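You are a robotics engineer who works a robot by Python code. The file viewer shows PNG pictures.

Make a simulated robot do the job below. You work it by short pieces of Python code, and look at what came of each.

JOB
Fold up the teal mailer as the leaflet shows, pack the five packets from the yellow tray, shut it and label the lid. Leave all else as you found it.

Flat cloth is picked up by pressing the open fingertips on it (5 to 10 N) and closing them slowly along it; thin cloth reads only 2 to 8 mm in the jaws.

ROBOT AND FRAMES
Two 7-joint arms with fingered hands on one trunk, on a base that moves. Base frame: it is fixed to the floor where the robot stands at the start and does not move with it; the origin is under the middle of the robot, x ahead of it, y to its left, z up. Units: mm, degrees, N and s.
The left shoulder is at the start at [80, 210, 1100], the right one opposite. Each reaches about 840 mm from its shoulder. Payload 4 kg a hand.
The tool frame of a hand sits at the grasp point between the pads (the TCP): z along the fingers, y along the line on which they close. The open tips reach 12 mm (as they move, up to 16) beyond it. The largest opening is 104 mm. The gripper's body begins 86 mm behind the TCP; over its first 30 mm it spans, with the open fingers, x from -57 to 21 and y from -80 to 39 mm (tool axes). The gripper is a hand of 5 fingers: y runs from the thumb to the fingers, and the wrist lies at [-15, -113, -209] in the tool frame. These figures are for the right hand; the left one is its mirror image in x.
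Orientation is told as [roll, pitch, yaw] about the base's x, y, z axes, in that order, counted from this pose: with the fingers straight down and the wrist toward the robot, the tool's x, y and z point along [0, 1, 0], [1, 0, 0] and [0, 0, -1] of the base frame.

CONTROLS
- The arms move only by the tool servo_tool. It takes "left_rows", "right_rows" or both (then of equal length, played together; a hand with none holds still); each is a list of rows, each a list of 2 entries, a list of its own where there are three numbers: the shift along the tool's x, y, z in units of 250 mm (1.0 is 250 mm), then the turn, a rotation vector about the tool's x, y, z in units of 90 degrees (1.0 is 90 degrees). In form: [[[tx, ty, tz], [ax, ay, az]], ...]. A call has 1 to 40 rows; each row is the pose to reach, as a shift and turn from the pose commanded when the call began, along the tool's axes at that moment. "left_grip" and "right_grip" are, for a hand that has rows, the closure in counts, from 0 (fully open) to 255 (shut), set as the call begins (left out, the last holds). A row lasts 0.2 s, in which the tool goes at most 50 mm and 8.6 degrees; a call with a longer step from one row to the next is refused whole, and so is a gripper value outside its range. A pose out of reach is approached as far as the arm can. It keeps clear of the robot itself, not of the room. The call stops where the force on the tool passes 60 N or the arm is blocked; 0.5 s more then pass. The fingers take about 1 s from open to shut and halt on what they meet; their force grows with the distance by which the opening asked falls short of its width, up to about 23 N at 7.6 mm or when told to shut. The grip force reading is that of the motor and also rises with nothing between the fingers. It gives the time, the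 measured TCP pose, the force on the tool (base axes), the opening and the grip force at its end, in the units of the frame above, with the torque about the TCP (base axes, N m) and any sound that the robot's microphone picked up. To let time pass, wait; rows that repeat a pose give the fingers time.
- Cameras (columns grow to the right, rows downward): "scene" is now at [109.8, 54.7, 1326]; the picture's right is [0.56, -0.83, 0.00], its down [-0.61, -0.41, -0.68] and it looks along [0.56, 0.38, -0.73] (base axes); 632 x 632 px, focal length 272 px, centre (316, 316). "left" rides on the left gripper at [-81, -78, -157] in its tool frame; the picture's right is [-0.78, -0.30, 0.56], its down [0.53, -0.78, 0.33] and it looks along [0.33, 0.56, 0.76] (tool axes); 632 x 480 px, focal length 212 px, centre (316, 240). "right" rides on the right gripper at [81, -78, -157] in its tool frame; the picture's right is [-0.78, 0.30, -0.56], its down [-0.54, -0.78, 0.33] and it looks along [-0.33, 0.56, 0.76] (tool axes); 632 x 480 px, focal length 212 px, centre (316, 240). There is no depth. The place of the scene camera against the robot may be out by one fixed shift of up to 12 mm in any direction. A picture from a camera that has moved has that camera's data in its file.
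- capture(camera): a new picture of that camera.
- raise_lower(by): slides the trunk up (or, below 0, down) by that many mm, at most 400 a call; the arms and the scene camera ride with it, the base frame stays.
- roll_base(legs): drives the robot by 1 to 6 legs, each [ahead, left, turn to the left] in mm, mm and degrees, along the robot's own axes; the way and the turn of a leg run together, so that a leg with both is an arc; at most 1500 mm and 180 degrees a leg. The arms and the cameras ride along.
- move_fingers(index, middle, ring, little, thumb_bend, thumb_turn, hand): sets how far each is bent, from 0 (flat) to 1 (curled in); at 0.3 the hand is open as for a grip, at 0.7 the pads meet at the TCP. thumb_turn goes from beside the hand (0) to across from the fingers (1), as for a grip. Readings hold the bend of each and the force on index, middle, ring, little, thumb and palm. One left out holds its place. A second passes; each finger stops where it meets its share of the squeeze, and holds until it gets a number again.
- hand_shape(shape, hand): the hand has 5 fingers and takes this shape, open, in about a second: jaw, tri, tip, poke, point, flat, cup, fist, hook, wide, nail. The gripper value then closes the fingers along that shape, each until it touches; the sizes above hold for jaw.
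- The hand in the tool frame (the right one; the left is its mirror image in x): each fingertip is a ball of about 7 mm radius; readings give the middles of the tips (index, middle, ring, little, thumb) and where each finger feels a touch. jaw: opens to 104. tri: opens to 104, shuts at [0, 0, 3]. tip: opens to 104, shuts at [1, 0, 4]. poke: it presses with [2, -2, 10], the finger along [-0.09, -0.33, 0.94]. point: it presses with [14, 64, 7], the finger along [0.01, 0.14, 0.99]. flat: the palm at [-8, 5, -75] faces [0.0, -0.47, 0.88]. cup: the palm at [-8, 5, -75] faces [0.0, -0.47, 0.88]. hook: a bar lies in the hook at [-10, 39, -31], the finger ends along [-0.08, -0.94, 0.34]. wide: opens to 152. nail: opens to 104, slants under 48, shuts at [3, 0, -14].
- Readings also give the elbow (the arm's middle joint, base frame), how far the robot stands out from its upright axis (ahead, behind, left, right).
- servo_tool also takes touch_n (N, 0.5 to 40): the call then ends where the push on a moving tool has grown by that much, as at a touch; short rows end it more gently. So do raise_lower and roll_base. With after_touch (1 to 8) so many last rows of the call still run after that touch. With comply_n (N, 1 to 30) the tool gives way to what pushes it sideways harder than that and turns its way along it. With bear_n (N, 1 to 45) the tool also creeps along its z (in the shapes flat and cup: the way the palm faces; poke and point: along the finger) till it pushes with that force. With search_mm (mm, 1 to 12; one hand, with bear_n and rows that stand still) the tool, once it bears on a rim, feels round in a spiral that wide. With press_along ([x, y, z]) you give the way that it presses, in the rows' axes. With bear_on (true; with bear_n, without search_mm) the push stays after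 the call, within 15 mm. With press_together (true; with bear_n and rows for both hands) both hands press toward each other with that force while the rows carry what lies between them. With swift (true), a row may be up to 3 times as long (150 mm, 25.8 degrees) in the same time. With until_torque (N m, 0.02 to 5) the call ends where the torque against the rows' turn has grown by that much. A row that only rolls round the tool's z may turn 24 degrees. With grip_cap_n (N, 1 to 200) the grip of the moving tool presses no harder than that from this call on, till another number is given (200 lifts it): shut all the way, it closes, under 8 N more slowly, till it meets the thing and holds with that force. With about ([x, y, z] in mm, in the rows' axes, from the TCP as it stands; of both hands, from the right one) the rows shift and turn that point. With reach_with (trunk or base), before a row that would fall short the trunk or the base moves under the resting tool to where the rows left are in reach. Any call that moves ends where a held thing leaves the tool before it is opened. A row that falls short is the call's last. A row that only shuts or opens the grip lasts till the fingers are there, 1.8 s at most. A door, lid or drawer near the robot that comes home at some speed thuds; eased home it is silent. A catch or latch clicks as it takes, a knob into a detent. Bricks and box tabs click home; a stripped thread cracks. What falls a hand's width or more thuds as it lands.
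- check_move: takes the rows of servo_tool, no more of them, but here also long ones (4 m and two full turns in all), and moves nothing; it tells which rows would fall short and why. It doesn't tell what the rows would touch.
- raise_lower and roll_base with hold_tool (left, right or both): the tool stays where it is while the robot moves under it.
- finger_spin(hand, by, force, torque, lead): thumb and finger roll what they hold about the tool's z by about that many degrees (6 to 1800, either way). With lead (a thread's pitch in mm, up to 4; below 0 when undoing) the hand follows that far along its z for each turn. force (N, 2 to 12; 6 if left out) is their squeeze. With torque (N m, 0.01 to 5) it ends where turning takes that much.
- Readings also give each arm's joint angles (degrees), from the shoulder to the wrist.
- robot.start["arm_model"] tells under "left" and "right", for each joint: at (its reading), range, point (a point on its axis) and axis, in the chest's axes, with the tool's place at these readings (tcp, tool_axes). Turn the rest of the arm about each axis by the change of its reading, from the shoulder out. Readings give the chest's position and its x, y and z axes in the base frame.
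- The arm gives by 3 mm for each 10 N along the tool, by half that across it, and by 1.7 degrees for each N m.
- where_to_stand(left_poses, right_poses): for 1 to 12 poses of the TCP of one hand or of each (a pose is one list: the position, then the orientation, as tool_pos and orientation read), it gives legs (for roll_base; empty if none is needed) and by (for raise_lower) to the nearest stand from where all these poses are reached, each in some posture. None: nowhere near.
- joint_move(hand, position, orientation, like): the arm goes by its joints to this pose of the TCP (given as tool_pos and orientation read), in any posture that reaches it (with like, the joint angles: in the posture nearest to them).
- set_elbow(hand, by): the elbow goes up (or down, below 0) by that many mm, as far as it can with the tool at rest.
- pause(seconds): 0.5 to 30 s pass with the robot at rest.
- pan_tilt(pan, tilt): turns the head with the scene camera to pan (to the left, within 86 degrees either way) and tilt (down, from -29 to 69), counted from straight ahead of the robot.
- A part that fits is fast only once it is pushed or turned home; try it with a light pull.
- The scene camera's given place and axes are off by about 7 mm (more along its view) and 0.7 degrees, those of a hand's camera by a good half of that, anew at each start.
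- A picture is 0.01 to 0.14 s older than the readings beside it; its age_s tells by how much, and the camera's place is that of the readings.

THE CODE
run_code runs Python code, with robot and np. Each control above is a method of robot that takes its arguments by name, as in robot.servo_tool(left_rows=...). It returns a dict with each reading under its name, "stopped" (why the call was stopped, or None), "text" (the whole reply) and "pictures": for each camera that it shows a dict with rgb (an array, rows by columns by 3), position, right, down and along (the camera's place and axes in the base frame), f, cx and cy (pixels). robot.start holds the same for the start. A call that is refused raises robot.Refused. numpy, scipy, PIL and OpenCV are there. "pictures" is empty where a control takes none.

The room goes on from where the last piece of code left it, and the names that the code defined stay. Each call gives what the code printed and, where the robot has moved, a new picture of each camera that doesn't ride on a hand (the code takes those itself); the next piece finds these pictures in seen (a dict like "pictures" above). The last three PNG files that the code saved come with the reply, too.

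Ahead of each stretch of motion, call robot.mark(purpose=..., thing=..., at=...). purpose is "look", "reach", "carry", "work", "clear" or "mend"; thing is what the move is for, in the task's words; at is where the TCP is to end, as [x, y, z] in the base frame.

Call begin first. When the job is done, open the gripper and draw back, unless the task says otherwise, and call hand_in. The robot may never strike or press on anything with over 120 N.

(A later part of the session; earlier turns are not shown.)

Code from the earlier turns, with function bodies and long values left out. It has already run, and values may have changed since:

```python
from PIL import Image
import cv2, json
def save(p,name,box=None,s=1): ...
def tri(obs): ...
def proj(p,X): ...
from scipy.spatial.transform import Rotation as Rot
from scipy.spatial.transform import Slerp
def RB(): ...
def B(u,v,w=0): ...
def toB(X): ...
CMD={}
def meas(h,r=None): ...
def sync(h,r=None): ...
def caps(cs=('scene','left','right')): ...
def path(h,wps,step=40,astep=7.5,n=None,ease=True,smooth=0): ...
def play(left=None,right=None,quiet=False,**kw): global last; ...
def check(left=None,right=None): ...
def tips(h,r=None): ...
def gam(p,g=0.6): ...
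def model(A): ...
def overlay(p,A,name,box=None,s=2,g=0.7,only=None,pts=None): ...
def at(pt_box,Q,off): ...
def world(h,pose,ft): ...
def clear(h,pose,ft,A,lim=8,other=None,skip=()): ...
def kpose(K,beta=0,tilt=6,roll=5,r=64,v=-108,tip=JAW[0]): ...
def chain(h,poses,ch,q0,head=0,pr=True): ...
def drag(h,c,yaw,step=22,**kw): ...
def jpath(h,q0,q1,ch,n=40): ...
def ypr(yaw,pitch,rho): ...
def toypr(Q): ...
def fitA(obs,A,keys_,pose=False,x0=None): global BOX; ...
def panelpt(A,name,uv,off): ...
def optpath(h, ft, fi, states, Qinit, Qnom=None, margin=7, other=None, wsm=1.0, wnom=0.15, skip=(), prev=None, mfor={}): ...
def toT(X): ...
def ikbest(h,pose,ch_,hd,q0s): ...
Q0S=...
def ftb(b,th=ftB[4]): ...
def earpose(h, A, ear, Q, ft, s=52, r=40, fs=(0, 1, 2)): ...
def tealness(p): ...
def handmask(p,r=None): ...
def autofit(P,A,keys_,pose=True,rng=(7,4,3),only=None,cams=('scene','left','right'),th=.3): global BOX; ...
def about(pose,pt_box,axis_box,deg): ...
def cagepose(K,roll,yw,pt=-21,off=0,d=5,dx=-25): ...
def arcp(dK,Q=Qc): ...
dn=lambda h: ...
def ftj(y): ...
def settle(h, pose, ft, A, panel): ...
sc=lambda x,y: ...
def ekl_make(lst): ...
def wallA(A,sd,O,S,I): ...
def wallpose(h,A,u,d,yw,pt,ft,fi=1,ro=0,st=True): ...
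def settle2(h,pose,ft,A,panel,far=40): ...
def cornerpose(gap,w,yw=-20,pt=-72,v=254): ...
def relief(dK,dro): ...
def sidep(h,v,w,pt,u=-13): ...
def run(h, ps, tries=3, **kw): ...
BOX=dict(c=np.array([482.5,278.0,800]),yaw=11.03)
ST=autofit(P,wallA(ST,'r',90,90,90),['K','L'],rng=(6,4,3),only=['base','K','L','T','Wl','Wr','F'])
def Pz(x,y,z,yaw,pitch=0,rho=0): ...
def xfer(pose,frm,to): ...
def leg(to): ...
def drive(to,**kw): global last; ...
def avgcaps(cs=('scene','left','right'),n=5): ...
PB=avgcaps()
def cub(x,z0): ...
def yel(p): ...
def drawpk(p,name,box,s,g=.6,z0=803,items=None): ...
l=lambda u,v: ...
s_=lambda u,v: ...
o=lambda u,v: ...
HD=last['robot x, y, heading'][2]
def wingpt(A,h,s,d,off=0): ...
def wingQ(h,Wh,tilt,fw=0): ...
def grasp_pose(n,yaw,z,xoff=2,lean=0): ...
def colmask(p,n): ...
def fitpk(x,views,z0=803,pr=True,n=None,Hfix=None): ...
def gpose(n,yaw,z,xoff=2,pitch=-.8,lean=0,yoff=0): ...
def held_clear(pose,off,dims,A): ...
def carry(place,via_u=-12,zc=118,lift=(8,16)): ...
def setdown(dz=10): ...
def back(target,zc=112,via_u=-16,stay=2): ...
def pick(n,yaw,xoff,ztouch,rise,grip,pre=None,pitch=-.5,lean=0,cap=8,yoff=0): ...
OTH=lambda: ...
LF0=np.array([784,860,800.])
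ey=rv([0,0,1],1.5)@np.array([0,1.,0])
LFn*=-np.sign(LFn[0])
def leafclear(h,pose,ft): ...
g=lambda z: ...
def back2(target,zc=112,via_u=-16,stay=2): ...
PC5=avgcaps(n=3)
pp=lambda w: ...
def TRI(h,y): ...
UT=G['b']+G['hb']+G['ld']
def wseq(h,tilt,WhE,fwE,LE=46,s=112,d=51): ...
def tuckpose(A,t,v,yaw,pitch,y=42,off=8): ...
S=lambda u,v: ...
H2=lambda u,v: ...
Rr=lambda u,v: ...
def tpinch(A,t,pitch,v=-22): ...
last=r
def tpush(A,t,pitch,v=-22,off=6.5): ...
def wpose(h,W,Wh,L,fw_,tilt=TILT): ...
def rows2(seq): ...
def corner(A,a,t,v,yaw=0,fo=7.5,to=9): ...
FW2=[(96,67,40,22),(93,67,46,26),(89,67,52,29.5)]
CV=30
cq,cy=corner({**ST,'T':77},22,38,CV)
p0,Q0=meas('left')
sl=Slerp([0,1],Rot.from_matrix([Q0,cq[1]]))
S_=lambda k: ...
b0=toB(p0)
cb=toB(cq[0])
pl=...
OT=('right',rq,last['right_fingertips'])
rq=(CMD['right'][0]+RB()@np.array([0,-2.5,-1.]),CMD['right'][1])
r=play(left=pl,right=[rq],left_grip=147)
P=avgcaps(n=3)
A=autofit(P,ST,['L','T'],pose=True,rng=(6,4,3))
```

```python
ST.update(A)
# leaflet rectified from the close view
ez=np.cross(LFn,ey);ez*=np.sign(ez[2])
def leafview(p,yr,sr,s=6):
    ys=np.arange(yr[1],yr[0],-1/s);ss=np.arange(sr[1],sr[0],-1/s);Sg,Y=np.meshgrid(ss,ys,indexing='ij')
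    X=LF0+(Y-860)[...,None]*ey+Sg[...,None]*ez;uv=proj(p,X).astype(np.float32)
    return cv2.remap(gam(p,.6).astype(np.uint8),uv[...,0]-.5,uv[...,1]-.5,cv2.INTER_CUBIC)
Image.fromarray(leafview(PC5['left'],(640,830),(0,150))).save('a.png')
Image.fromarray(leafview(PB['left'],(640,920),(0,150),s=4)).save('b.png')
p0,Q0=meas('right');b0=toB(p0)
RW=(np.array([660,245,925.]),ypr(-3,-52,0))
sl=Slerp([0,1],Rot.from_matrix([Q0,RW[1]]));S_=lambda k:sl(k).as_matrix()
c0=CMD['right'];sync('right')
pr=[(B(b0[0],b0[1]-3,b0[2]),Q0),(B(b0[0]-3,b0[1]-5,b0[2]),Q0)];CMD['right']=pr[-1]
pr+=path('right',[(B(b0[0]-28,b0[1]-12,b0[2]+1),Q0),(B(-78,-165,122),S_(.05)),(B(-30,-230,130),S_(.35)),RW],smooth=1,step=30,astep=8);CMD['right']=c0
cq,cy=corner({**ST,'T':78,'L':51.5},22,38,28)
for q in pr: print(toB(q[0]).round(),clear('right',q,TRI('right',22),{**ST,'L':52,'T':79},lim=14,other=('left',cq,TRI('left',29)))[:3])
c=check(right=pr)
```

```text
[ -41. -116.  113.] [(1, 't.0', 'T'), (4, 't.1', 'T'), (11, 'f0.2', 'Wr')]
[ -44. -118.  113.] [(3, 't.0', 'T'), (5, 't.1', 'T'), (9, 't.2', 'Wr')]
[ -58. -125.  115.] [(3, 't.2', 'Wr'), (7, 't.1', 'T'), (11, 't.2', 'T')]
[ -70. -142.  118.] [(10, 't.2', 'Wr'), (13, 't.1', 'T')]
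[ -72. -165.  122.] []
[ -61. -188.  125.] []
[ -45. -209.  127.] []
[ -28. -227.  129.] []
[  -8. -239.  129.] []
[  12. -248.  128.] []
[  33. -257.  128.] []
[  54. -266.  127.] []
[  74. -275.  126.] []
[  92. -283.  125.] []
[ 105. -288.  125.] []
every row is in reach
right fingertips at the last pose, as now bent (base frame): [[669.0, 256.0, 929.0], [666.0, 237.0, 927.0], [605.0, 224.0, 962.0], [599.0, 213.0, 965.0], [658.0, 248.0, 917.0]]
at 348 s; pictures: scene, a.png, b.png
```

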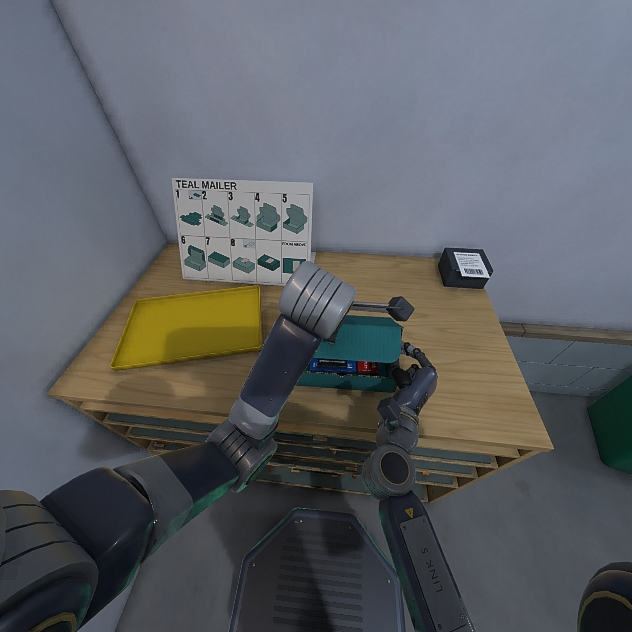

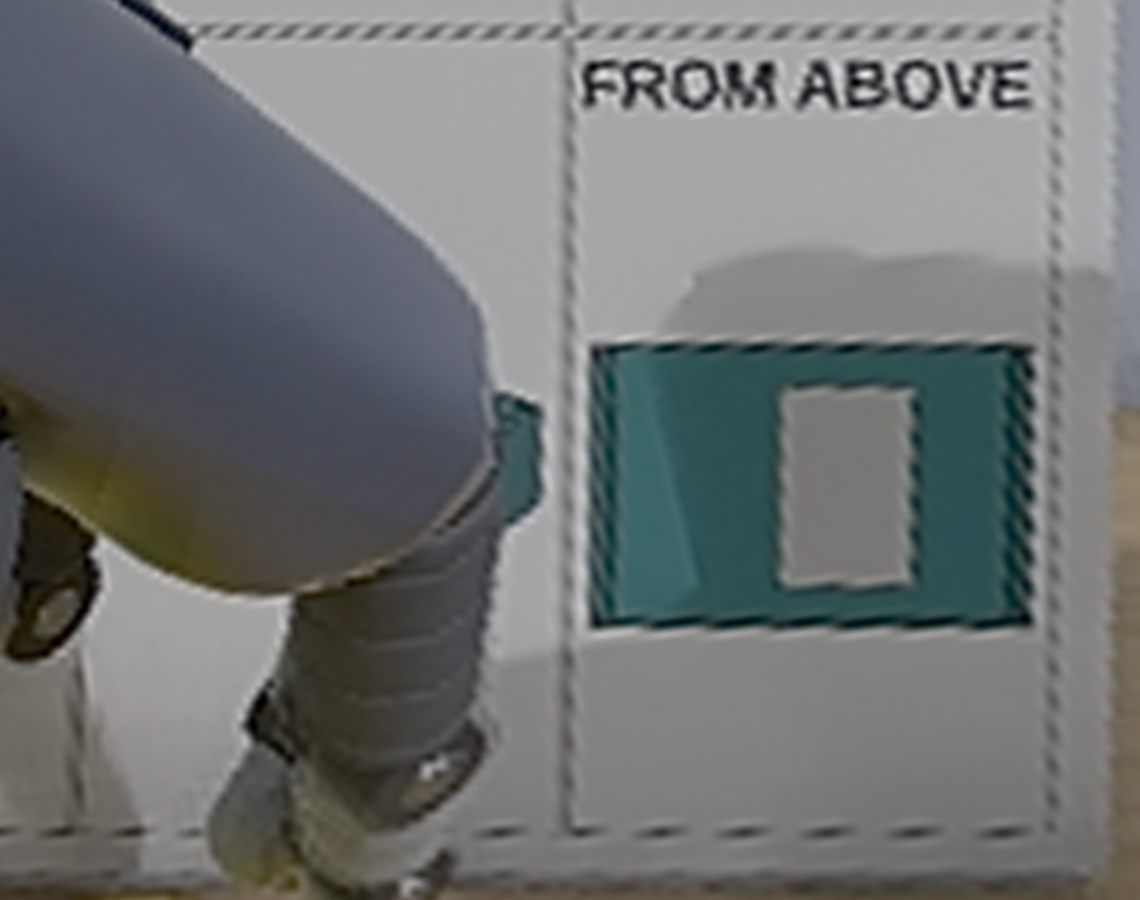

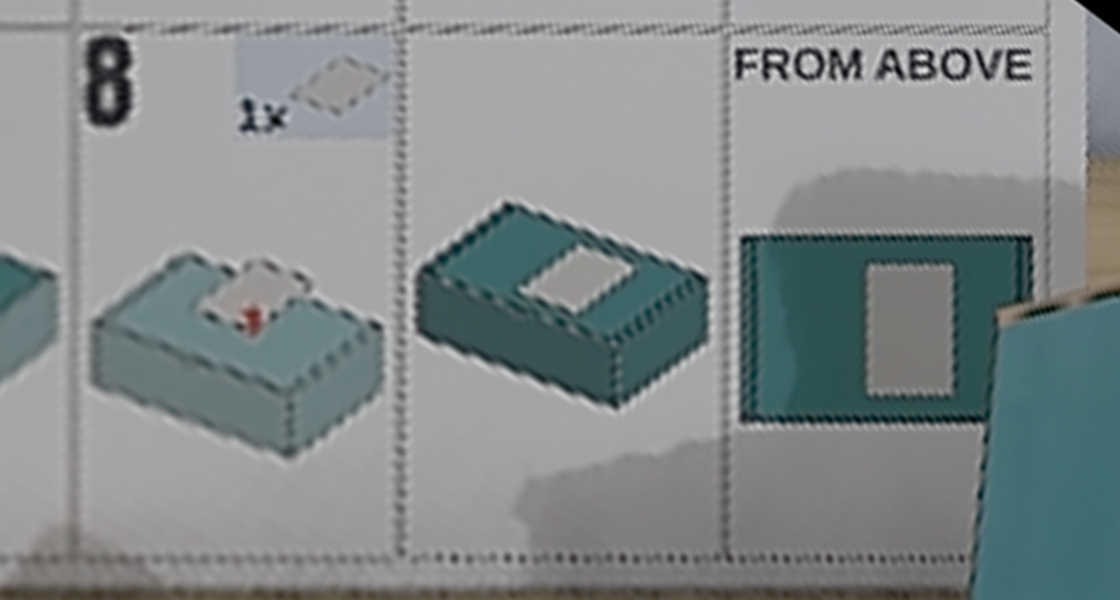

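```python
sync('left')
cq,cy=corner({**ST,'T':75.5,'L':51.5},22,38,28)
robot.mark(purpose='work',thing="the mailer's lid and tuck flap",at=[float(x) for x in corner({**ST,'L':73,'T':104},28,39,28)[0][0]])
r=play(left=path('left',[cq],n=2,ease=False))
p0,Q0=meas('right');b0=toB(p0);sync('right')
pr=[(B(b0[0],b0[1]-3,b0[2]-1),Q0),(B(b0[0]-4,b0[1]-4,b0[2]-3),Q0)];CMD['right']=pr[-1]
pr+=path('right',[(B(b0[0]-30,b0[1]-8,b0[2]-3),Q0),(B(-80,-165,118),S_(.05)),(B(-30,-230,130),S_(.35)),RW],smooth=1,step=30,astep=8);sync('right')
print([clear('right',q,TRI('right',20),{**ST,'L':52,'T':76},lim=9)[:2] for q in pr[:6]])
CL=[(53,80,22,38),(55,85,23,38),(57,90,24,38),(59.5,95,25,39),(62,99,26,39),(64.5,103,27,39)]
cl_=[corner({**ST,'L':L,'T':T},a,t,28)[0] for L,T,a,t in CL]
r=play(right=pr,left=[CMD['left']]*6+cl_,right_grip=188)
P=avgcaps(n=3);B0=dict(BOX)
A=autofit(P,{**ST,'L':64,'T':101},['L','T'],pose=True,rng=(6,4,3))
print(panelpt(A,'T',(UT+68,0),0),model(A)['F'][1])
overlay(P['scene'],A,'s.png',box=(230,230,470,450),s=4.5)
save(gam(P['left'],.6),'l.png',box=(232,150,632,480),s=2.7);overlay(P['left'],A,'m.png',box=(232,150,632,480),s=2.7)
```

```text
t 349.3 stopped: None
  left pos [498.3, 554.0, 970.7] box [-41.1  28.1 170.7] ori [0.0, -5.8, 2.9] F [0.7, -0.6, 2.1] gap 44.2 ff [0.8, 0.6, 0.1, 0.0, 1.1, 0.0]
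  right pos [505.5, 413.1, 912.9] box [ -40.8 -112.9  112.9] ori [77.4, -11.0, -68.2] F [0.2, -2.3, 1.3] gap 0.0 ff [7.0, 1.5, 0.0, 0.0, 6.9, 0.0]
   left_touch [[-9.9, 23.7, 8.2], [6.3, 25.7, 10.5], None, None, [0.1, -26.2, 9.2]]
   right_touch [[10.9, 4.1, 4.7], [-7.0, 0.7, 4.5], None, None, [0.2, -3.6, 2.0]]
   left joints allow a turn about the tool's z of [230.0, -150.0]
[[(4, 't.0', 'T'), (8, 't.1', 'T')], [(7, 't.0', 'T'), (8, 't.2', 'Wr')], [(4, 't.2', 'Wr')], [], [], []]
t 352.9 stopped: None
  left pos [487.9, 554.6, 930.9] box [-51.5  29.2 130.9] ori [0.1, -33.0, 3.0] F [-1.1, -0.2, 1.8] gap 44.2 ff [0.2, 0.6, 0.1, 0.0, 1.5, 0.1]
  right pos [662.2, 243.8, 923.0] box [ 107.5 -289.7  123. ] ori [0.2, -51.9, -2.8] F [1.2, -0.4, -0.7] gap 27.1 ff [0.1, 0.0, 0.2, 0.1, 0.0, 0.0]
   left_touch [None, [8.6, 24.6, 8.2], None, None, [0.4, -26.1, 7.8]]
   left joints allow a turn about the tool's z of [290.0, -180.0]
   right joints allow a turn about the tool's z of [0.0, -40.0]
{'L': 62.7, 'T': 86.5} [538.6 528.5 800. ] 2.88 n {'scene': 70, 'left': 62} {'F': 14, 'K': 8, 'L': 13, 'T': 10, 'EFl': 4, 'EKl': 2, 'Wl': 2, 'Ol': 7, 'Sl': 6, 'EFr': 12, 'EKr': 3, 'Wr': 11, 'Or': 21, 'Sr': 9, 'base': 10} med err 0.57
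[-87.7   0.   95.1] [ -83.5 -121.    75.9]
at 353 s; pictures: scene, s.png, l.png, m.png
```

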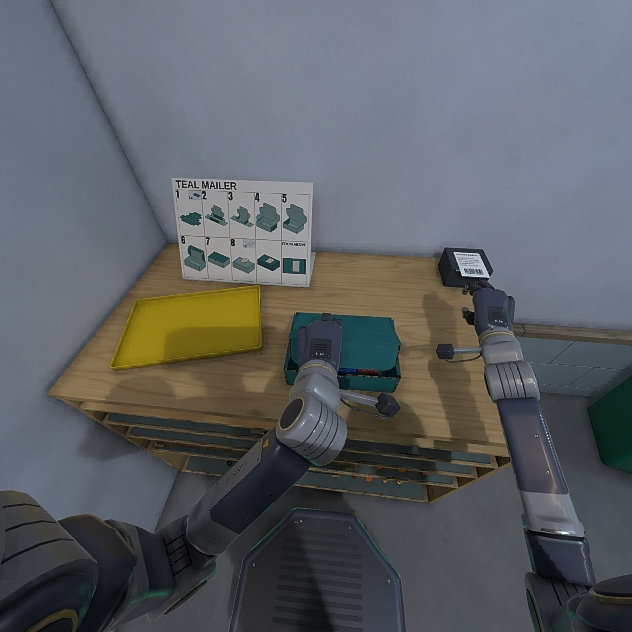

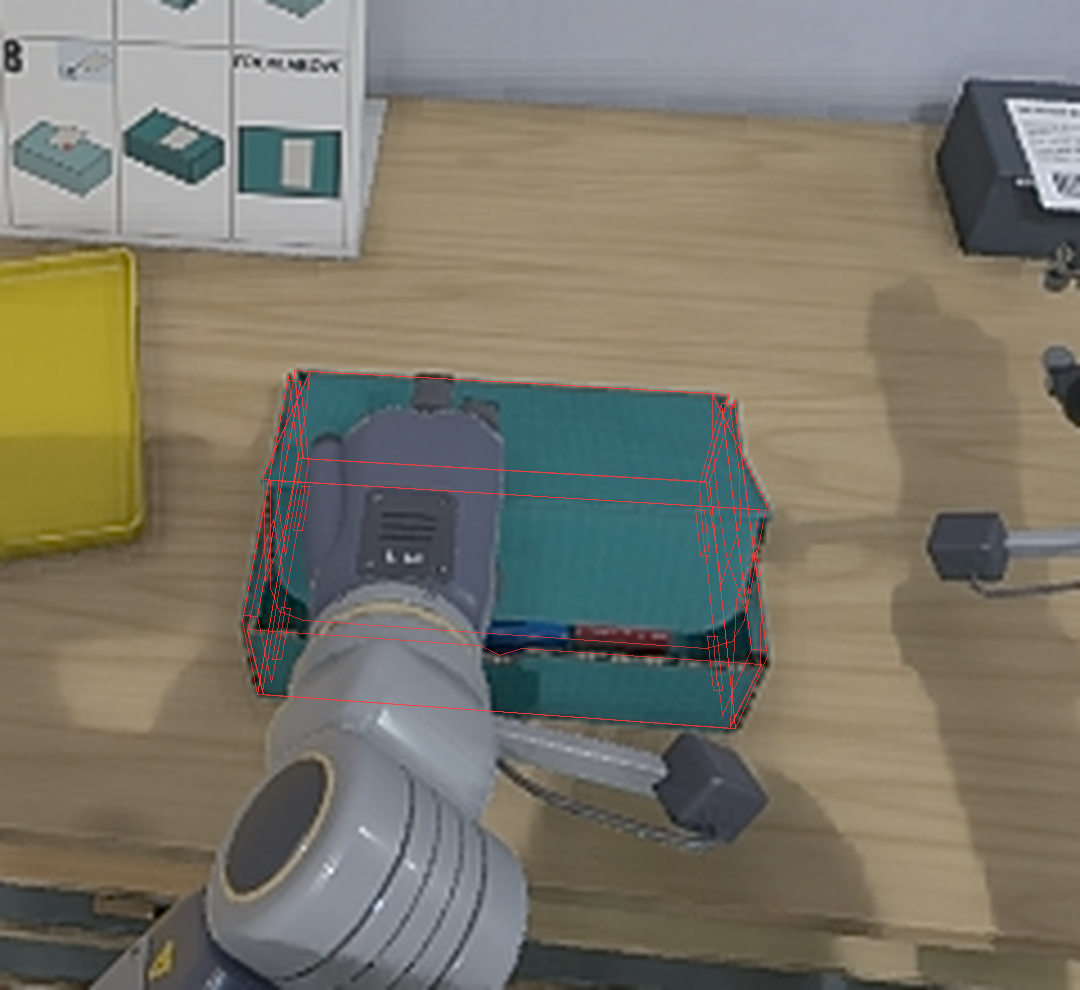

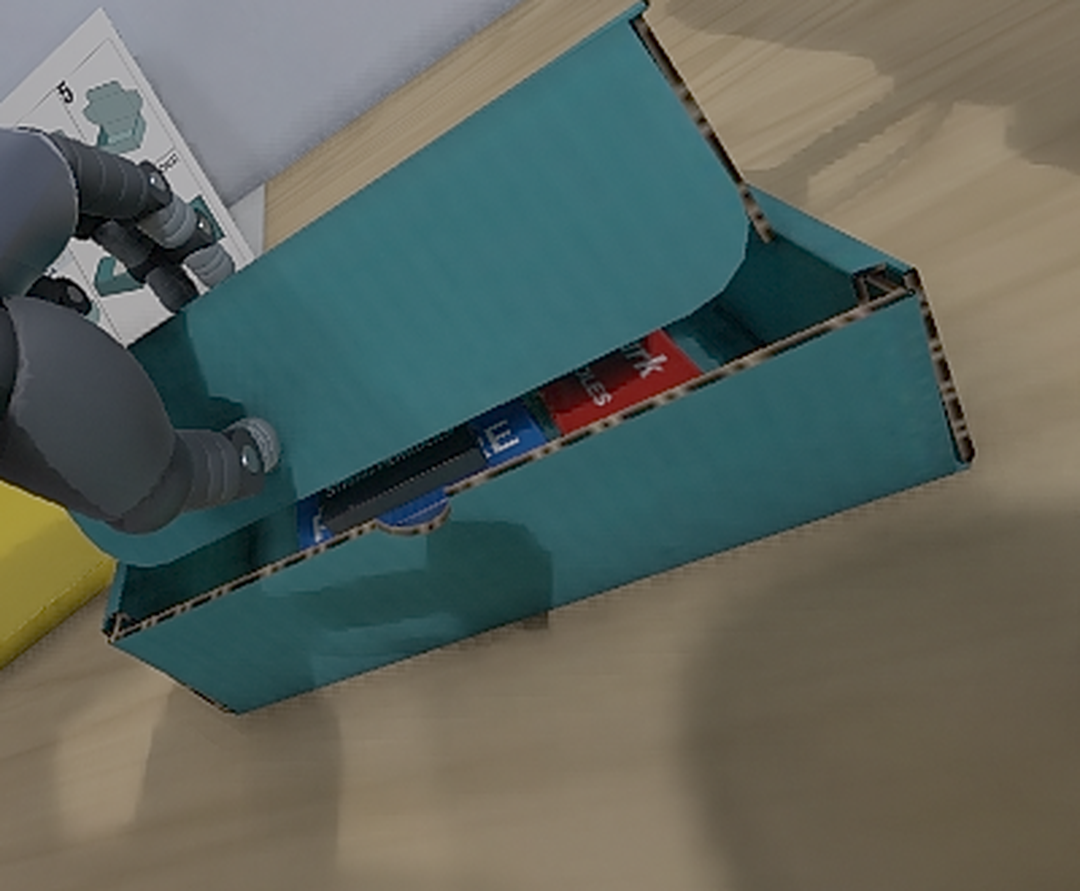

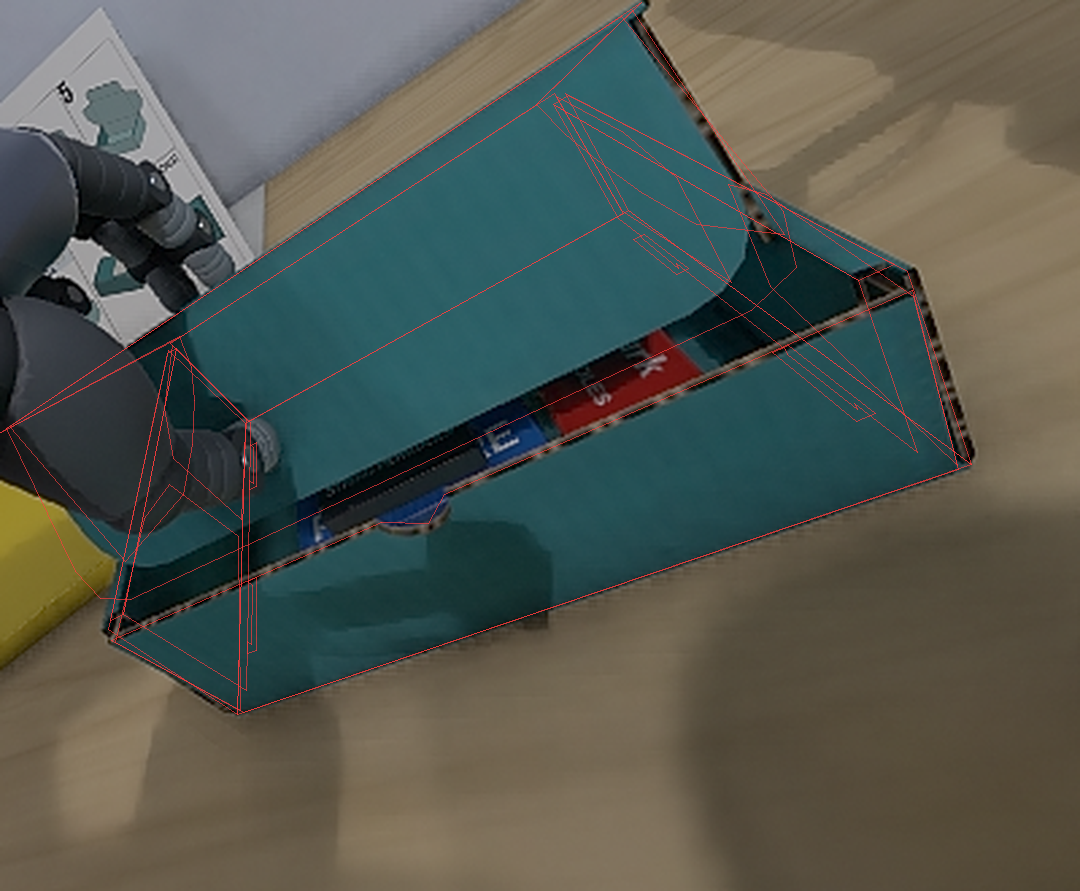

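```python
Lp=lambda u,v:(232+u/2.7,150+v/2.7)
A=fitA([(P['left'],'T',1,Lp(748,243)),(P['left'],'T',3,Lp(685,320)),(P['left'],'T',4,Lp(165,563)),(P['left'],'L',1,Lp(642,6))],{**A,'T':100},['L','T'])
print('tuck tip',panelpt(A,'T',(UT+68,0),0))
BOX.update(c=np.array([540.0,528.2,800.]),yaw=2.85)
ft=np.array(last['left_fingertips']);FO_=(ft[0]+ft[1])/2
def lidpress(L,pitch,a=28,v=28): return at(panelpt({**ST,'L':L},'L',(UT-a,v),-8.5),RB()@ypr(0,pitch,0),FO_)
s1=[corner({**ST,'L':L,'T':T},a,t,28)[0] for L,T,a,t in((67,104,27,39),(70,104,28,38),(72.5,103,28,37))]
LP=[(74.5,-33),(77,-25),(80,-17),(83.5,-9),(87,-2),(90,3)]
s2=[lidpress(*x) for x in LP]
for q,L in zip(s1+s2,[67,70,72.5]+[x[0] for x in LP]): print(L,toB(q[0]).round(),[c for c in clear('left',q,ft,{**ST,'L':L,'T':104 if L<73 else 97},lim=10) if c[2] in('F','T')])
if panelpt(A,'T',(UT+68,0),0)[0]>-77:
    r=run('left',s1)
    P=caps();save(gam(P['left'],.6),'l.png',box=(232,150,632,480),s=2.7)
```

```text
{'L': np.float64(63.9), 'T': np.float64(103.5)}  [ -0.  -10.2   9.6  -7.9  -0.8  -0.3   3.1   2.9]
tuck tip [-69.6   0.   83.7]
67 [-53.  28. 125.] [(3, 't.2', 'T')]
70 [-54.  28. 118.] [(3, 't.2', 'T')]
72.5 [-56.  28. 113.] [(4, 't.2', 'T'), (8, 't.2', 'F')]
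74.5 [-61.  28. 111.] [(6, 't.2', 'T'), (7, 't.2', 'F')]
77 [-64.  28. 110.] []
80 [-67.  28. 108.] []
83.5 [-69.  28. 104.] []
87 [-70.  28. 100.] []
90 [-71.  28.  97.] []
t 353.9 stopped: None
  left pos [483.1, 554.9, 913.7] box [-55.5  29.5 113.7] ori [0.4, -38.7, 3.0] F [-1.2, 1.1, 3.1] gap 44.2 ff [1.1, 0.7, 0.0, 0.1, 1.3, 0.1]
  right pos [661.7, 244.0, 923.3] box [ 107.4 -289.9  123.3] ori [0.2, -52.0, -3.1] F [-0.8, 0.7, 0.2] gap 27.1 ff [0.0, 0.1, 0.0, 0.0, 0.1, 0.0]
   left_touch [[-9.4, 24.6, 6.6], [8.4, 24.4, 7.0], None, None, [-0.1, -25.7, 8.4]]
   left joints allow a turn about the tool's z of [310.0, -190.0]
at 354 s; pictures: scene, l.png
```

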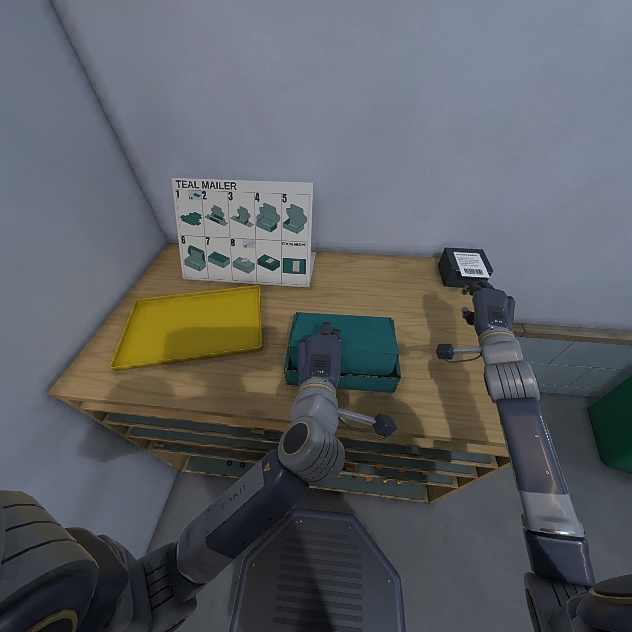

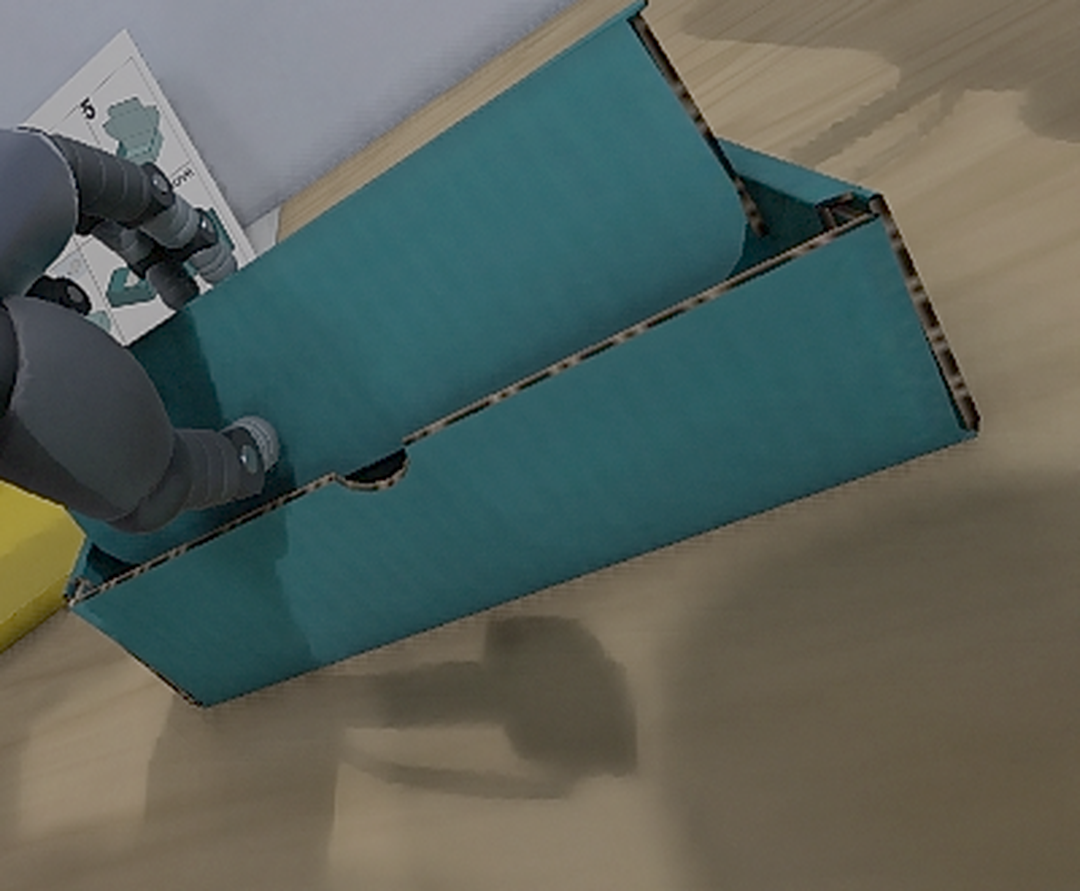

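```python
robot.mark(purpose='work',thing="the mailer's lid",at=[float(x) for x in lidpress(93,4)[0]])
r=run('left',s2)
if r['left_force'][2]<8:
    q=lidpress(90,3)
    r=run('left',[(q[0]-[0,0,d],q[1]) for d in(3,6,9,12,15)],touch_n=5)
print(toB(tips('left')))
P=avgcaps(n=3)
A=autofit(P,{**ST,'L':92,'T':85},['L','K','F'],pose=True,rng=(4,3))
overlay(P['scene'],None,'s.png',box=(230,260,470,450),s=4.5)
save(gam(P['left'],.6),'l.png',box=(152,100,632,480),s=2.3);save(gam(P['right'],.7),'r.png',s=2)
```

```text
t 355.6 stopped: None
  left pos [466.3, 553.4, 895.7] box [-72.4  28.8  95.7] ori [0.1, 2.9, 2.7] F [1.4, 1.6, 2.6] gap 43.1 ff [0.0, 2.8, 0.0, 0.1, 0.1, 0.0]
  right pos [662.0, 243.8, 923.1] box [ 107.7 -290.1  123.1] ori [0.3, -52.0, -3.1] F [0.6, 0.2, -0.6] gap 27.1 ff [0.0, 0.1, 0.1, 0.0, 0.1, 0.0]
   left_touch [None, [12.6, 27.1, 12.3], None, None, None]
   left joints allow a turn about the tool's z of [230.0, -170.0]
t 357.1 stopped: stopped in row 5 (left hand): the force on the tool changed by as much as was asked; the commanded pose now lies on the row's line, as far along as the tool got
  left pos [467.5, 553.9, 888.6] box [-71.1  29.3  88.6] ori [0.0, 2.9, 2.7] F [0.0, 0.0, 0.6] gap 44.3 ff [0.6, 0.2, 0.0, 0.0, 0.0, 0.0]
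  right pos [662.2, 243.7, 923.0] box [ 107.9 -290.2  123. ] ori [0.3, -52.0, -3.1] F [0.3, 0.5, -0.8] gap 27.1 ff [0.0, 0.1, 0.0, 0.1, 0.0, 0.1]
   left_touch [[-12.7, 30.9, 11.4], None, None, None, None]
   left joints allow a turn about the tool's z of [230.0, -170.0]
   stopped in row 5 (left hand) the force on the tool changed by as much as was asked; the commanded pose now lies on the row's line, as far along as the tool got
[[ -40.3   20.9   83.1]
 [ -43.    38.2   82. ]
 [ -74.7   54.6  144.9]
 [ -75.6   66.4  150.9]
 [-101.6   29.6   87.3]]
{'L': 92.0, 'K': 89.2, 'F': 86.5} [538.3 528.2 800. ] 2.79 n {'scene': 36, 'left': 75} {'base': 13, 'F': 20, 'K': 11, 'L': 11, 'EFr': 17, 'EKr': 2, 'Or': 24, 'Sr': 13} med err 0.21
at 357 s; pictures: scene, s.png, l.png, r.png
```

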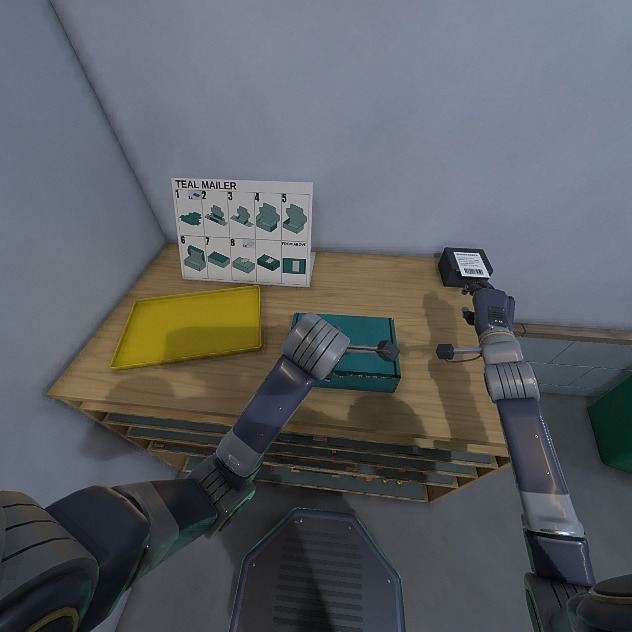

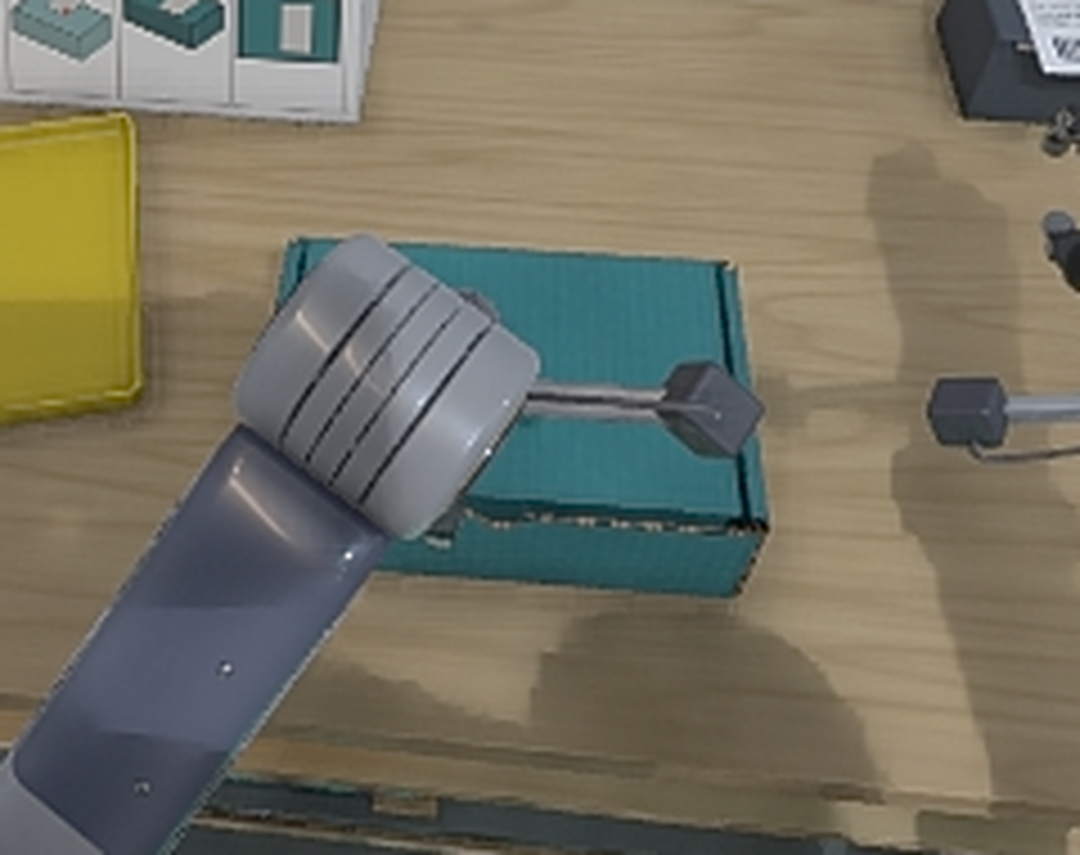

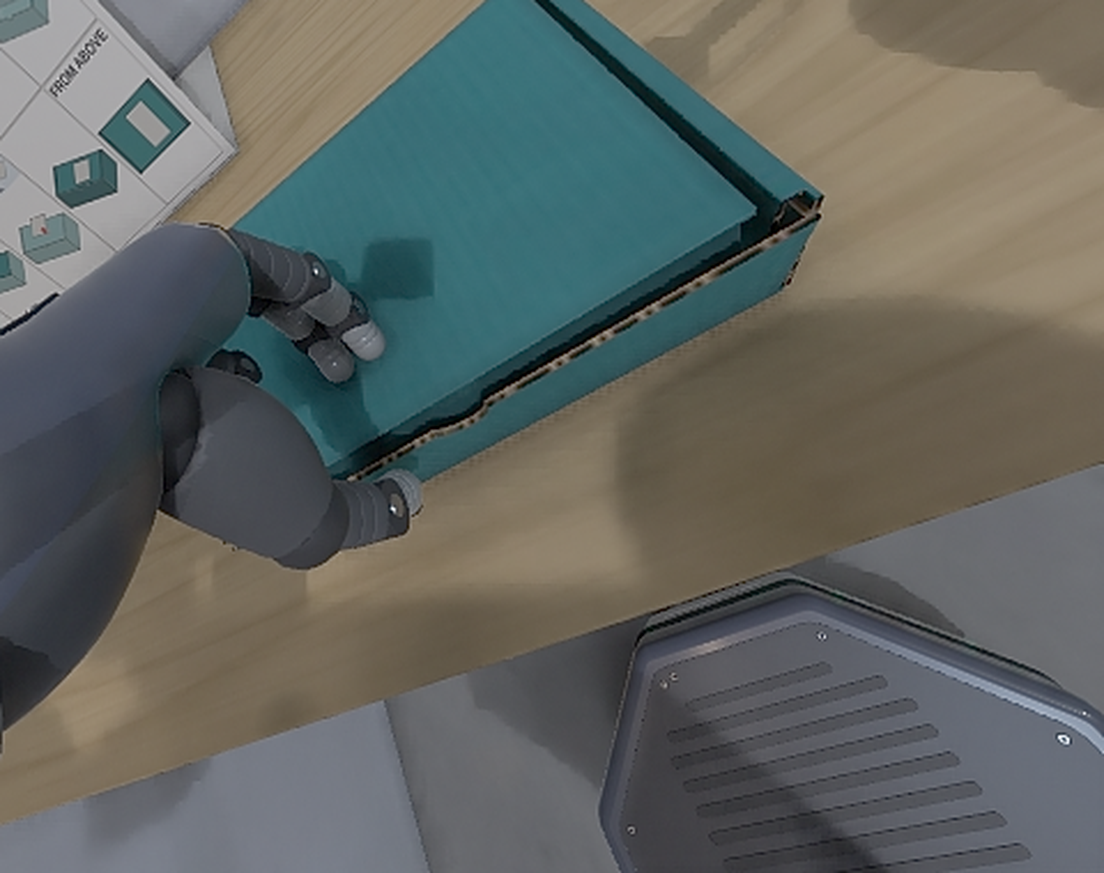

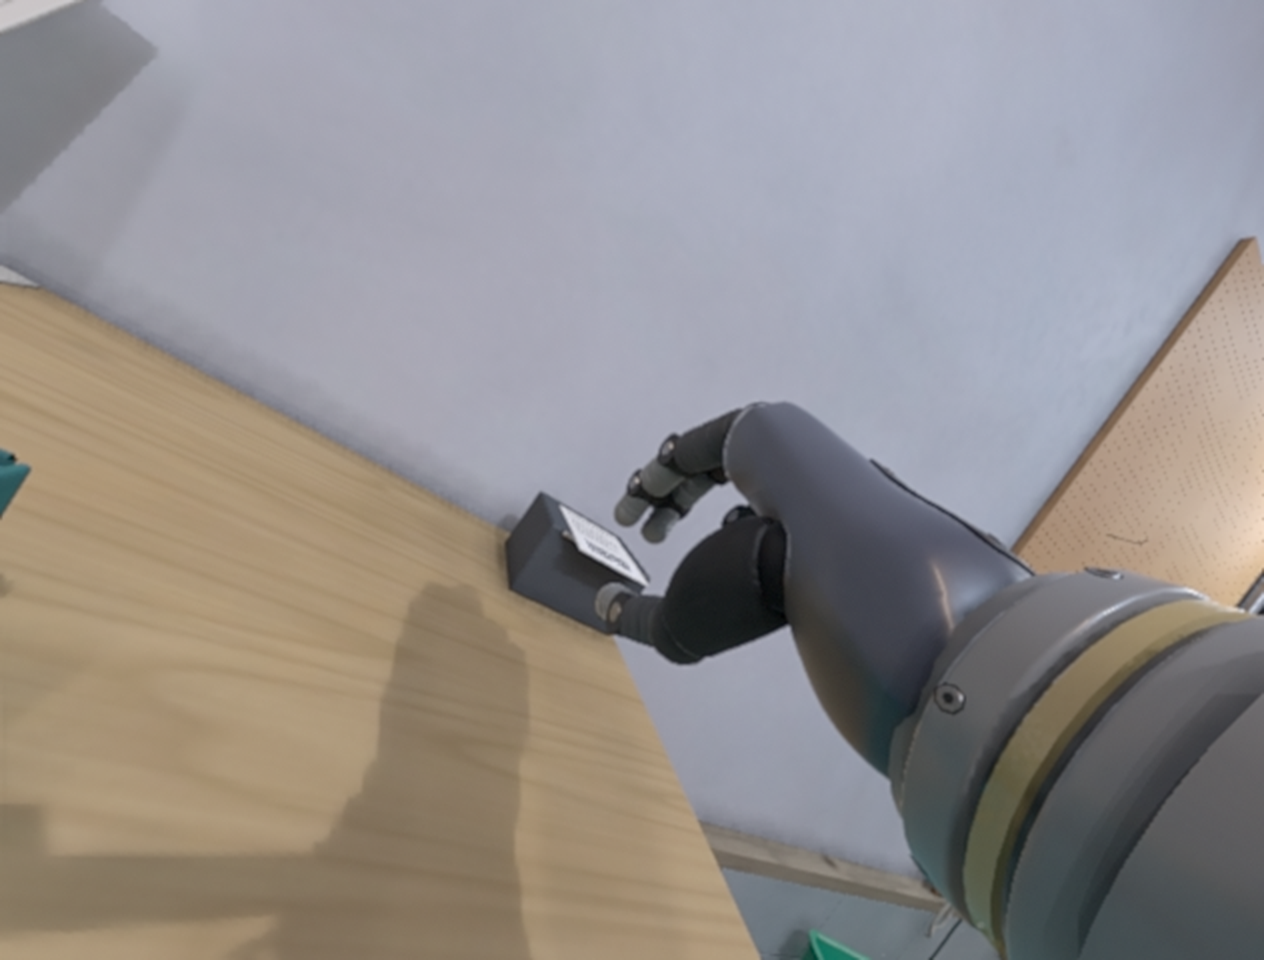

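```python
ST.update(A);ST.update(L=92.,T=84.)
PL=avgcaps(('scene','right'),n=6)
save(gam(PL['scene'],.8),'a.png',box=(432,238,502,298),s=15)
save(gam(PL['right'],.7),'b.png',box=(245,235,340,325),s=11)
save(gam(PC5['right'],.7),'c.png',s=2)
```

```text
at 357 s; pictures: a.png, b.png, c.png
```

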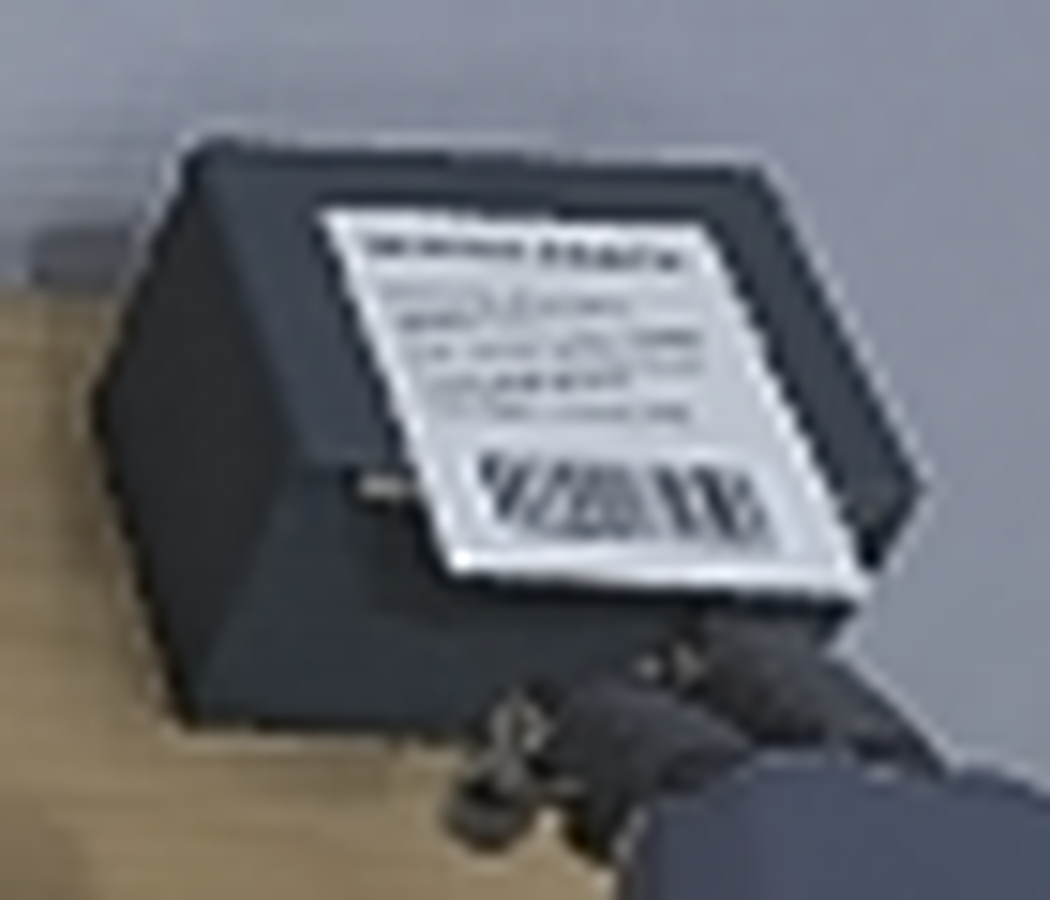

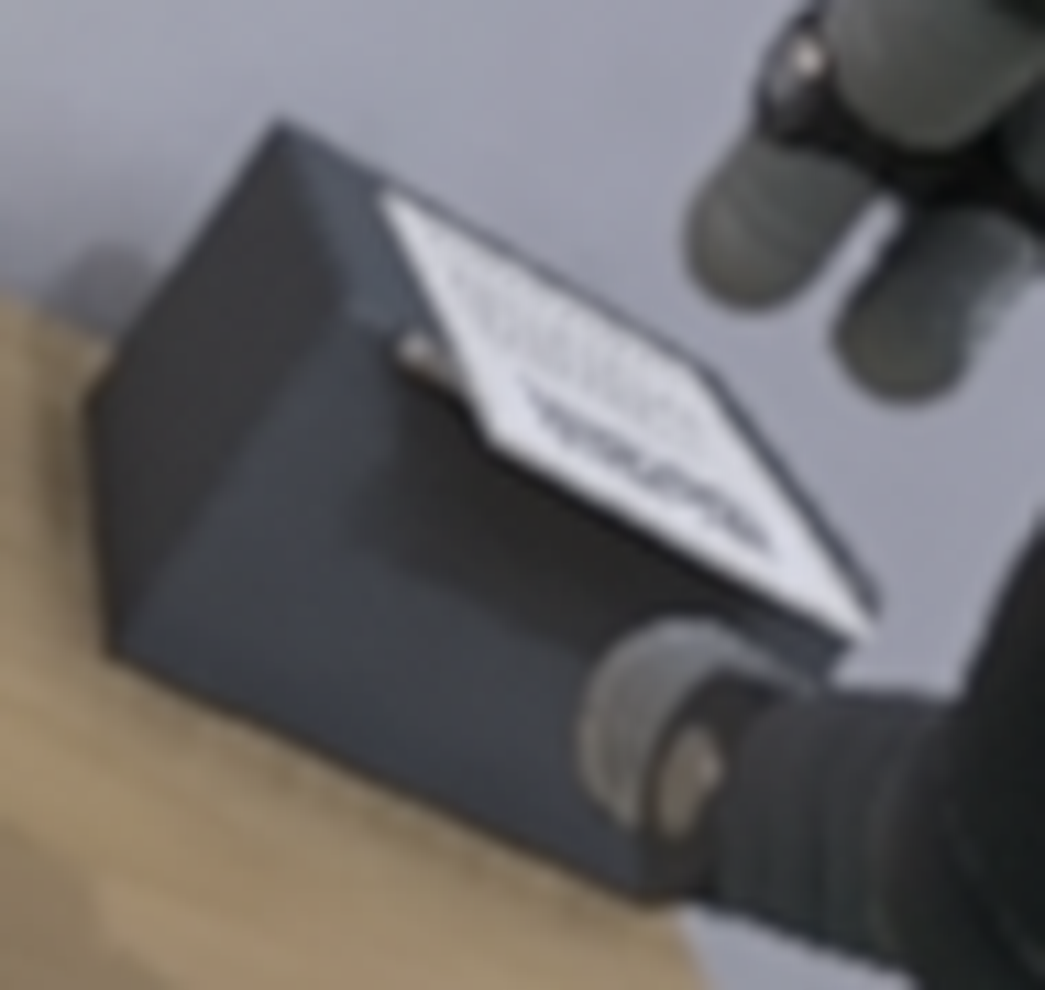

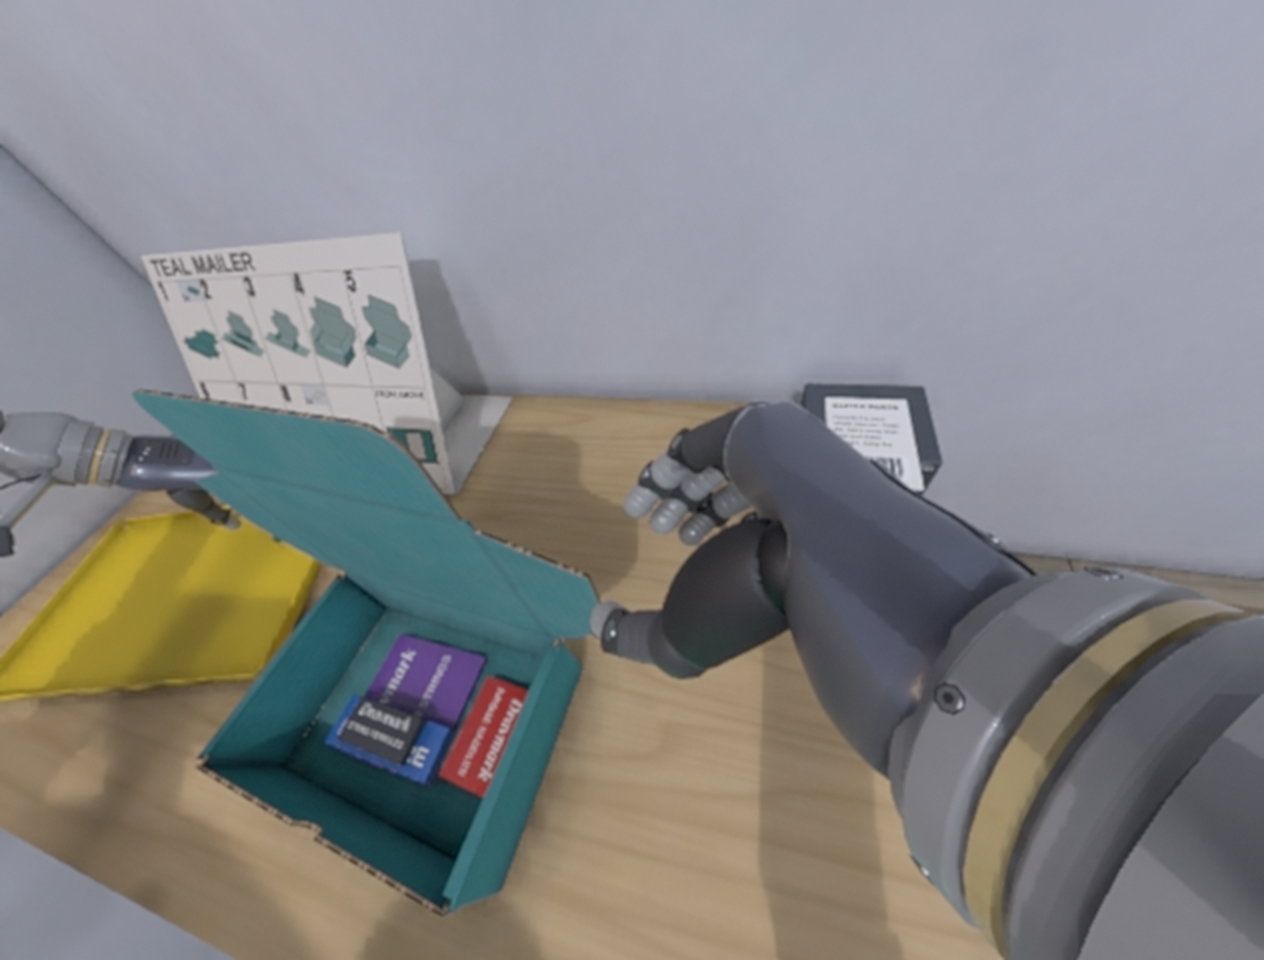

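```python
s_=lambda u,v:(PL['scene'],432+u/15,238+v/15);r_=lambda u,v:(PL['right'],245+u/11,235+v/11);q_=lambda u,v:(PC5['right'],u/2,v/2)
print('NL',tri([s_(455,572),r_(492,445)]));print('NR',tri([s_(868,600),r_(878,638),q_(924,490)]))
print('FL',tri([s_(322,215),r_(380,195),q_(824,397)]));print('FR',tri([s_(705,228),r_(695,370),q_(908,398)]))
print('disp top NL',tri([s_(300,470),r_(352,305)]),'bar',tri([s_(365,485),r_(402,352)]),'bottom NL',tri([s_(185,722),r_(112,655)]),'far top L',tri([s_(195,143),r_(280,120),q_(804,384)]))
CH=np.array(last['chest position'])
for pt in(-50,-56,-62,-68):
    q=(np.array([829,167,874.]),ypr(1.5,pt,0))
    X,rr,N_=world('right',q,TRI('right',16));k=np.argmin(X[:,2]-rr)
    print(pt,'lowest',N_[k],round((X[:,2]-rr)[k]),[(dz,round(ikbest('right',q,CH+[0,0,dz],HD,Q0S['right'])[0]),ikbest('right',q,CH+[0,0,dz],HD,Q0S['right'])[2].round().tolist()) for dz in(0,-60,-120)])
print(last['right_joint angles'],last['right_elbow'])
```

```text
NL (array([810.5, 207.1, 875.9]), array([0.2, 0.2]))
NR (array([813.5, 131.6, 877.3]), array([2.7, 1.1, 1.9]))
FL (array([926.2, 211. , 877.1]), array([2.4, 0.4, 2.5]))
FR (array([929.4, 133.1, 878.2]), array([2.7, 1.1, 2.3]))
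disp top NL (array([836.5, 230.4, 877.3]), array([0.6, 0.6])) bar (array([836.2, 218.4, 875. ]), array([0.3, 0.3])) bottom NL (array([840.1, 228.9, 808.2]), array([0.6, 0.6])) far top L (array([949.6, 231.3, 875.4]), array([0.9, 1.3, 1.7]))
-50 lowest t.2 852 [(0, 35, [300.0, 182.0, 956.0]), (-60, 45, [296.0, 134.0, 933.0]), (-120, 52, [326.0, 241.0, 831.0])]
-56 lowest t.1 849 [(0, 31, [303.0, 213.0, 942.0]), (-60, 43, [293.0, 174.0, 896.0]), (-120, 51, [293.0, 130.0, 874.0])]
-62 lowest wrist 830 [(0, 24, [310.0, 226.0, 942.0]), (-60, 39, [298.0, 210.0, 879.0]), (-120, 49, [294.0, 170.0, 839.0])]
-68 lowest wrist 806 [(0, 13, [323.0, 220.0, 956.0]), (-60, 33, [305.0, 228.0, 877.0]), (-120, 45, [300.0, 208.0, 821.0])]
[-104.5, -22.2, 106.4, 97.1, -7.6, -15.6, 28.8] [137.0, 210.9, 879.6]
at 357 s; pictures: none, as the robot has not moved
```

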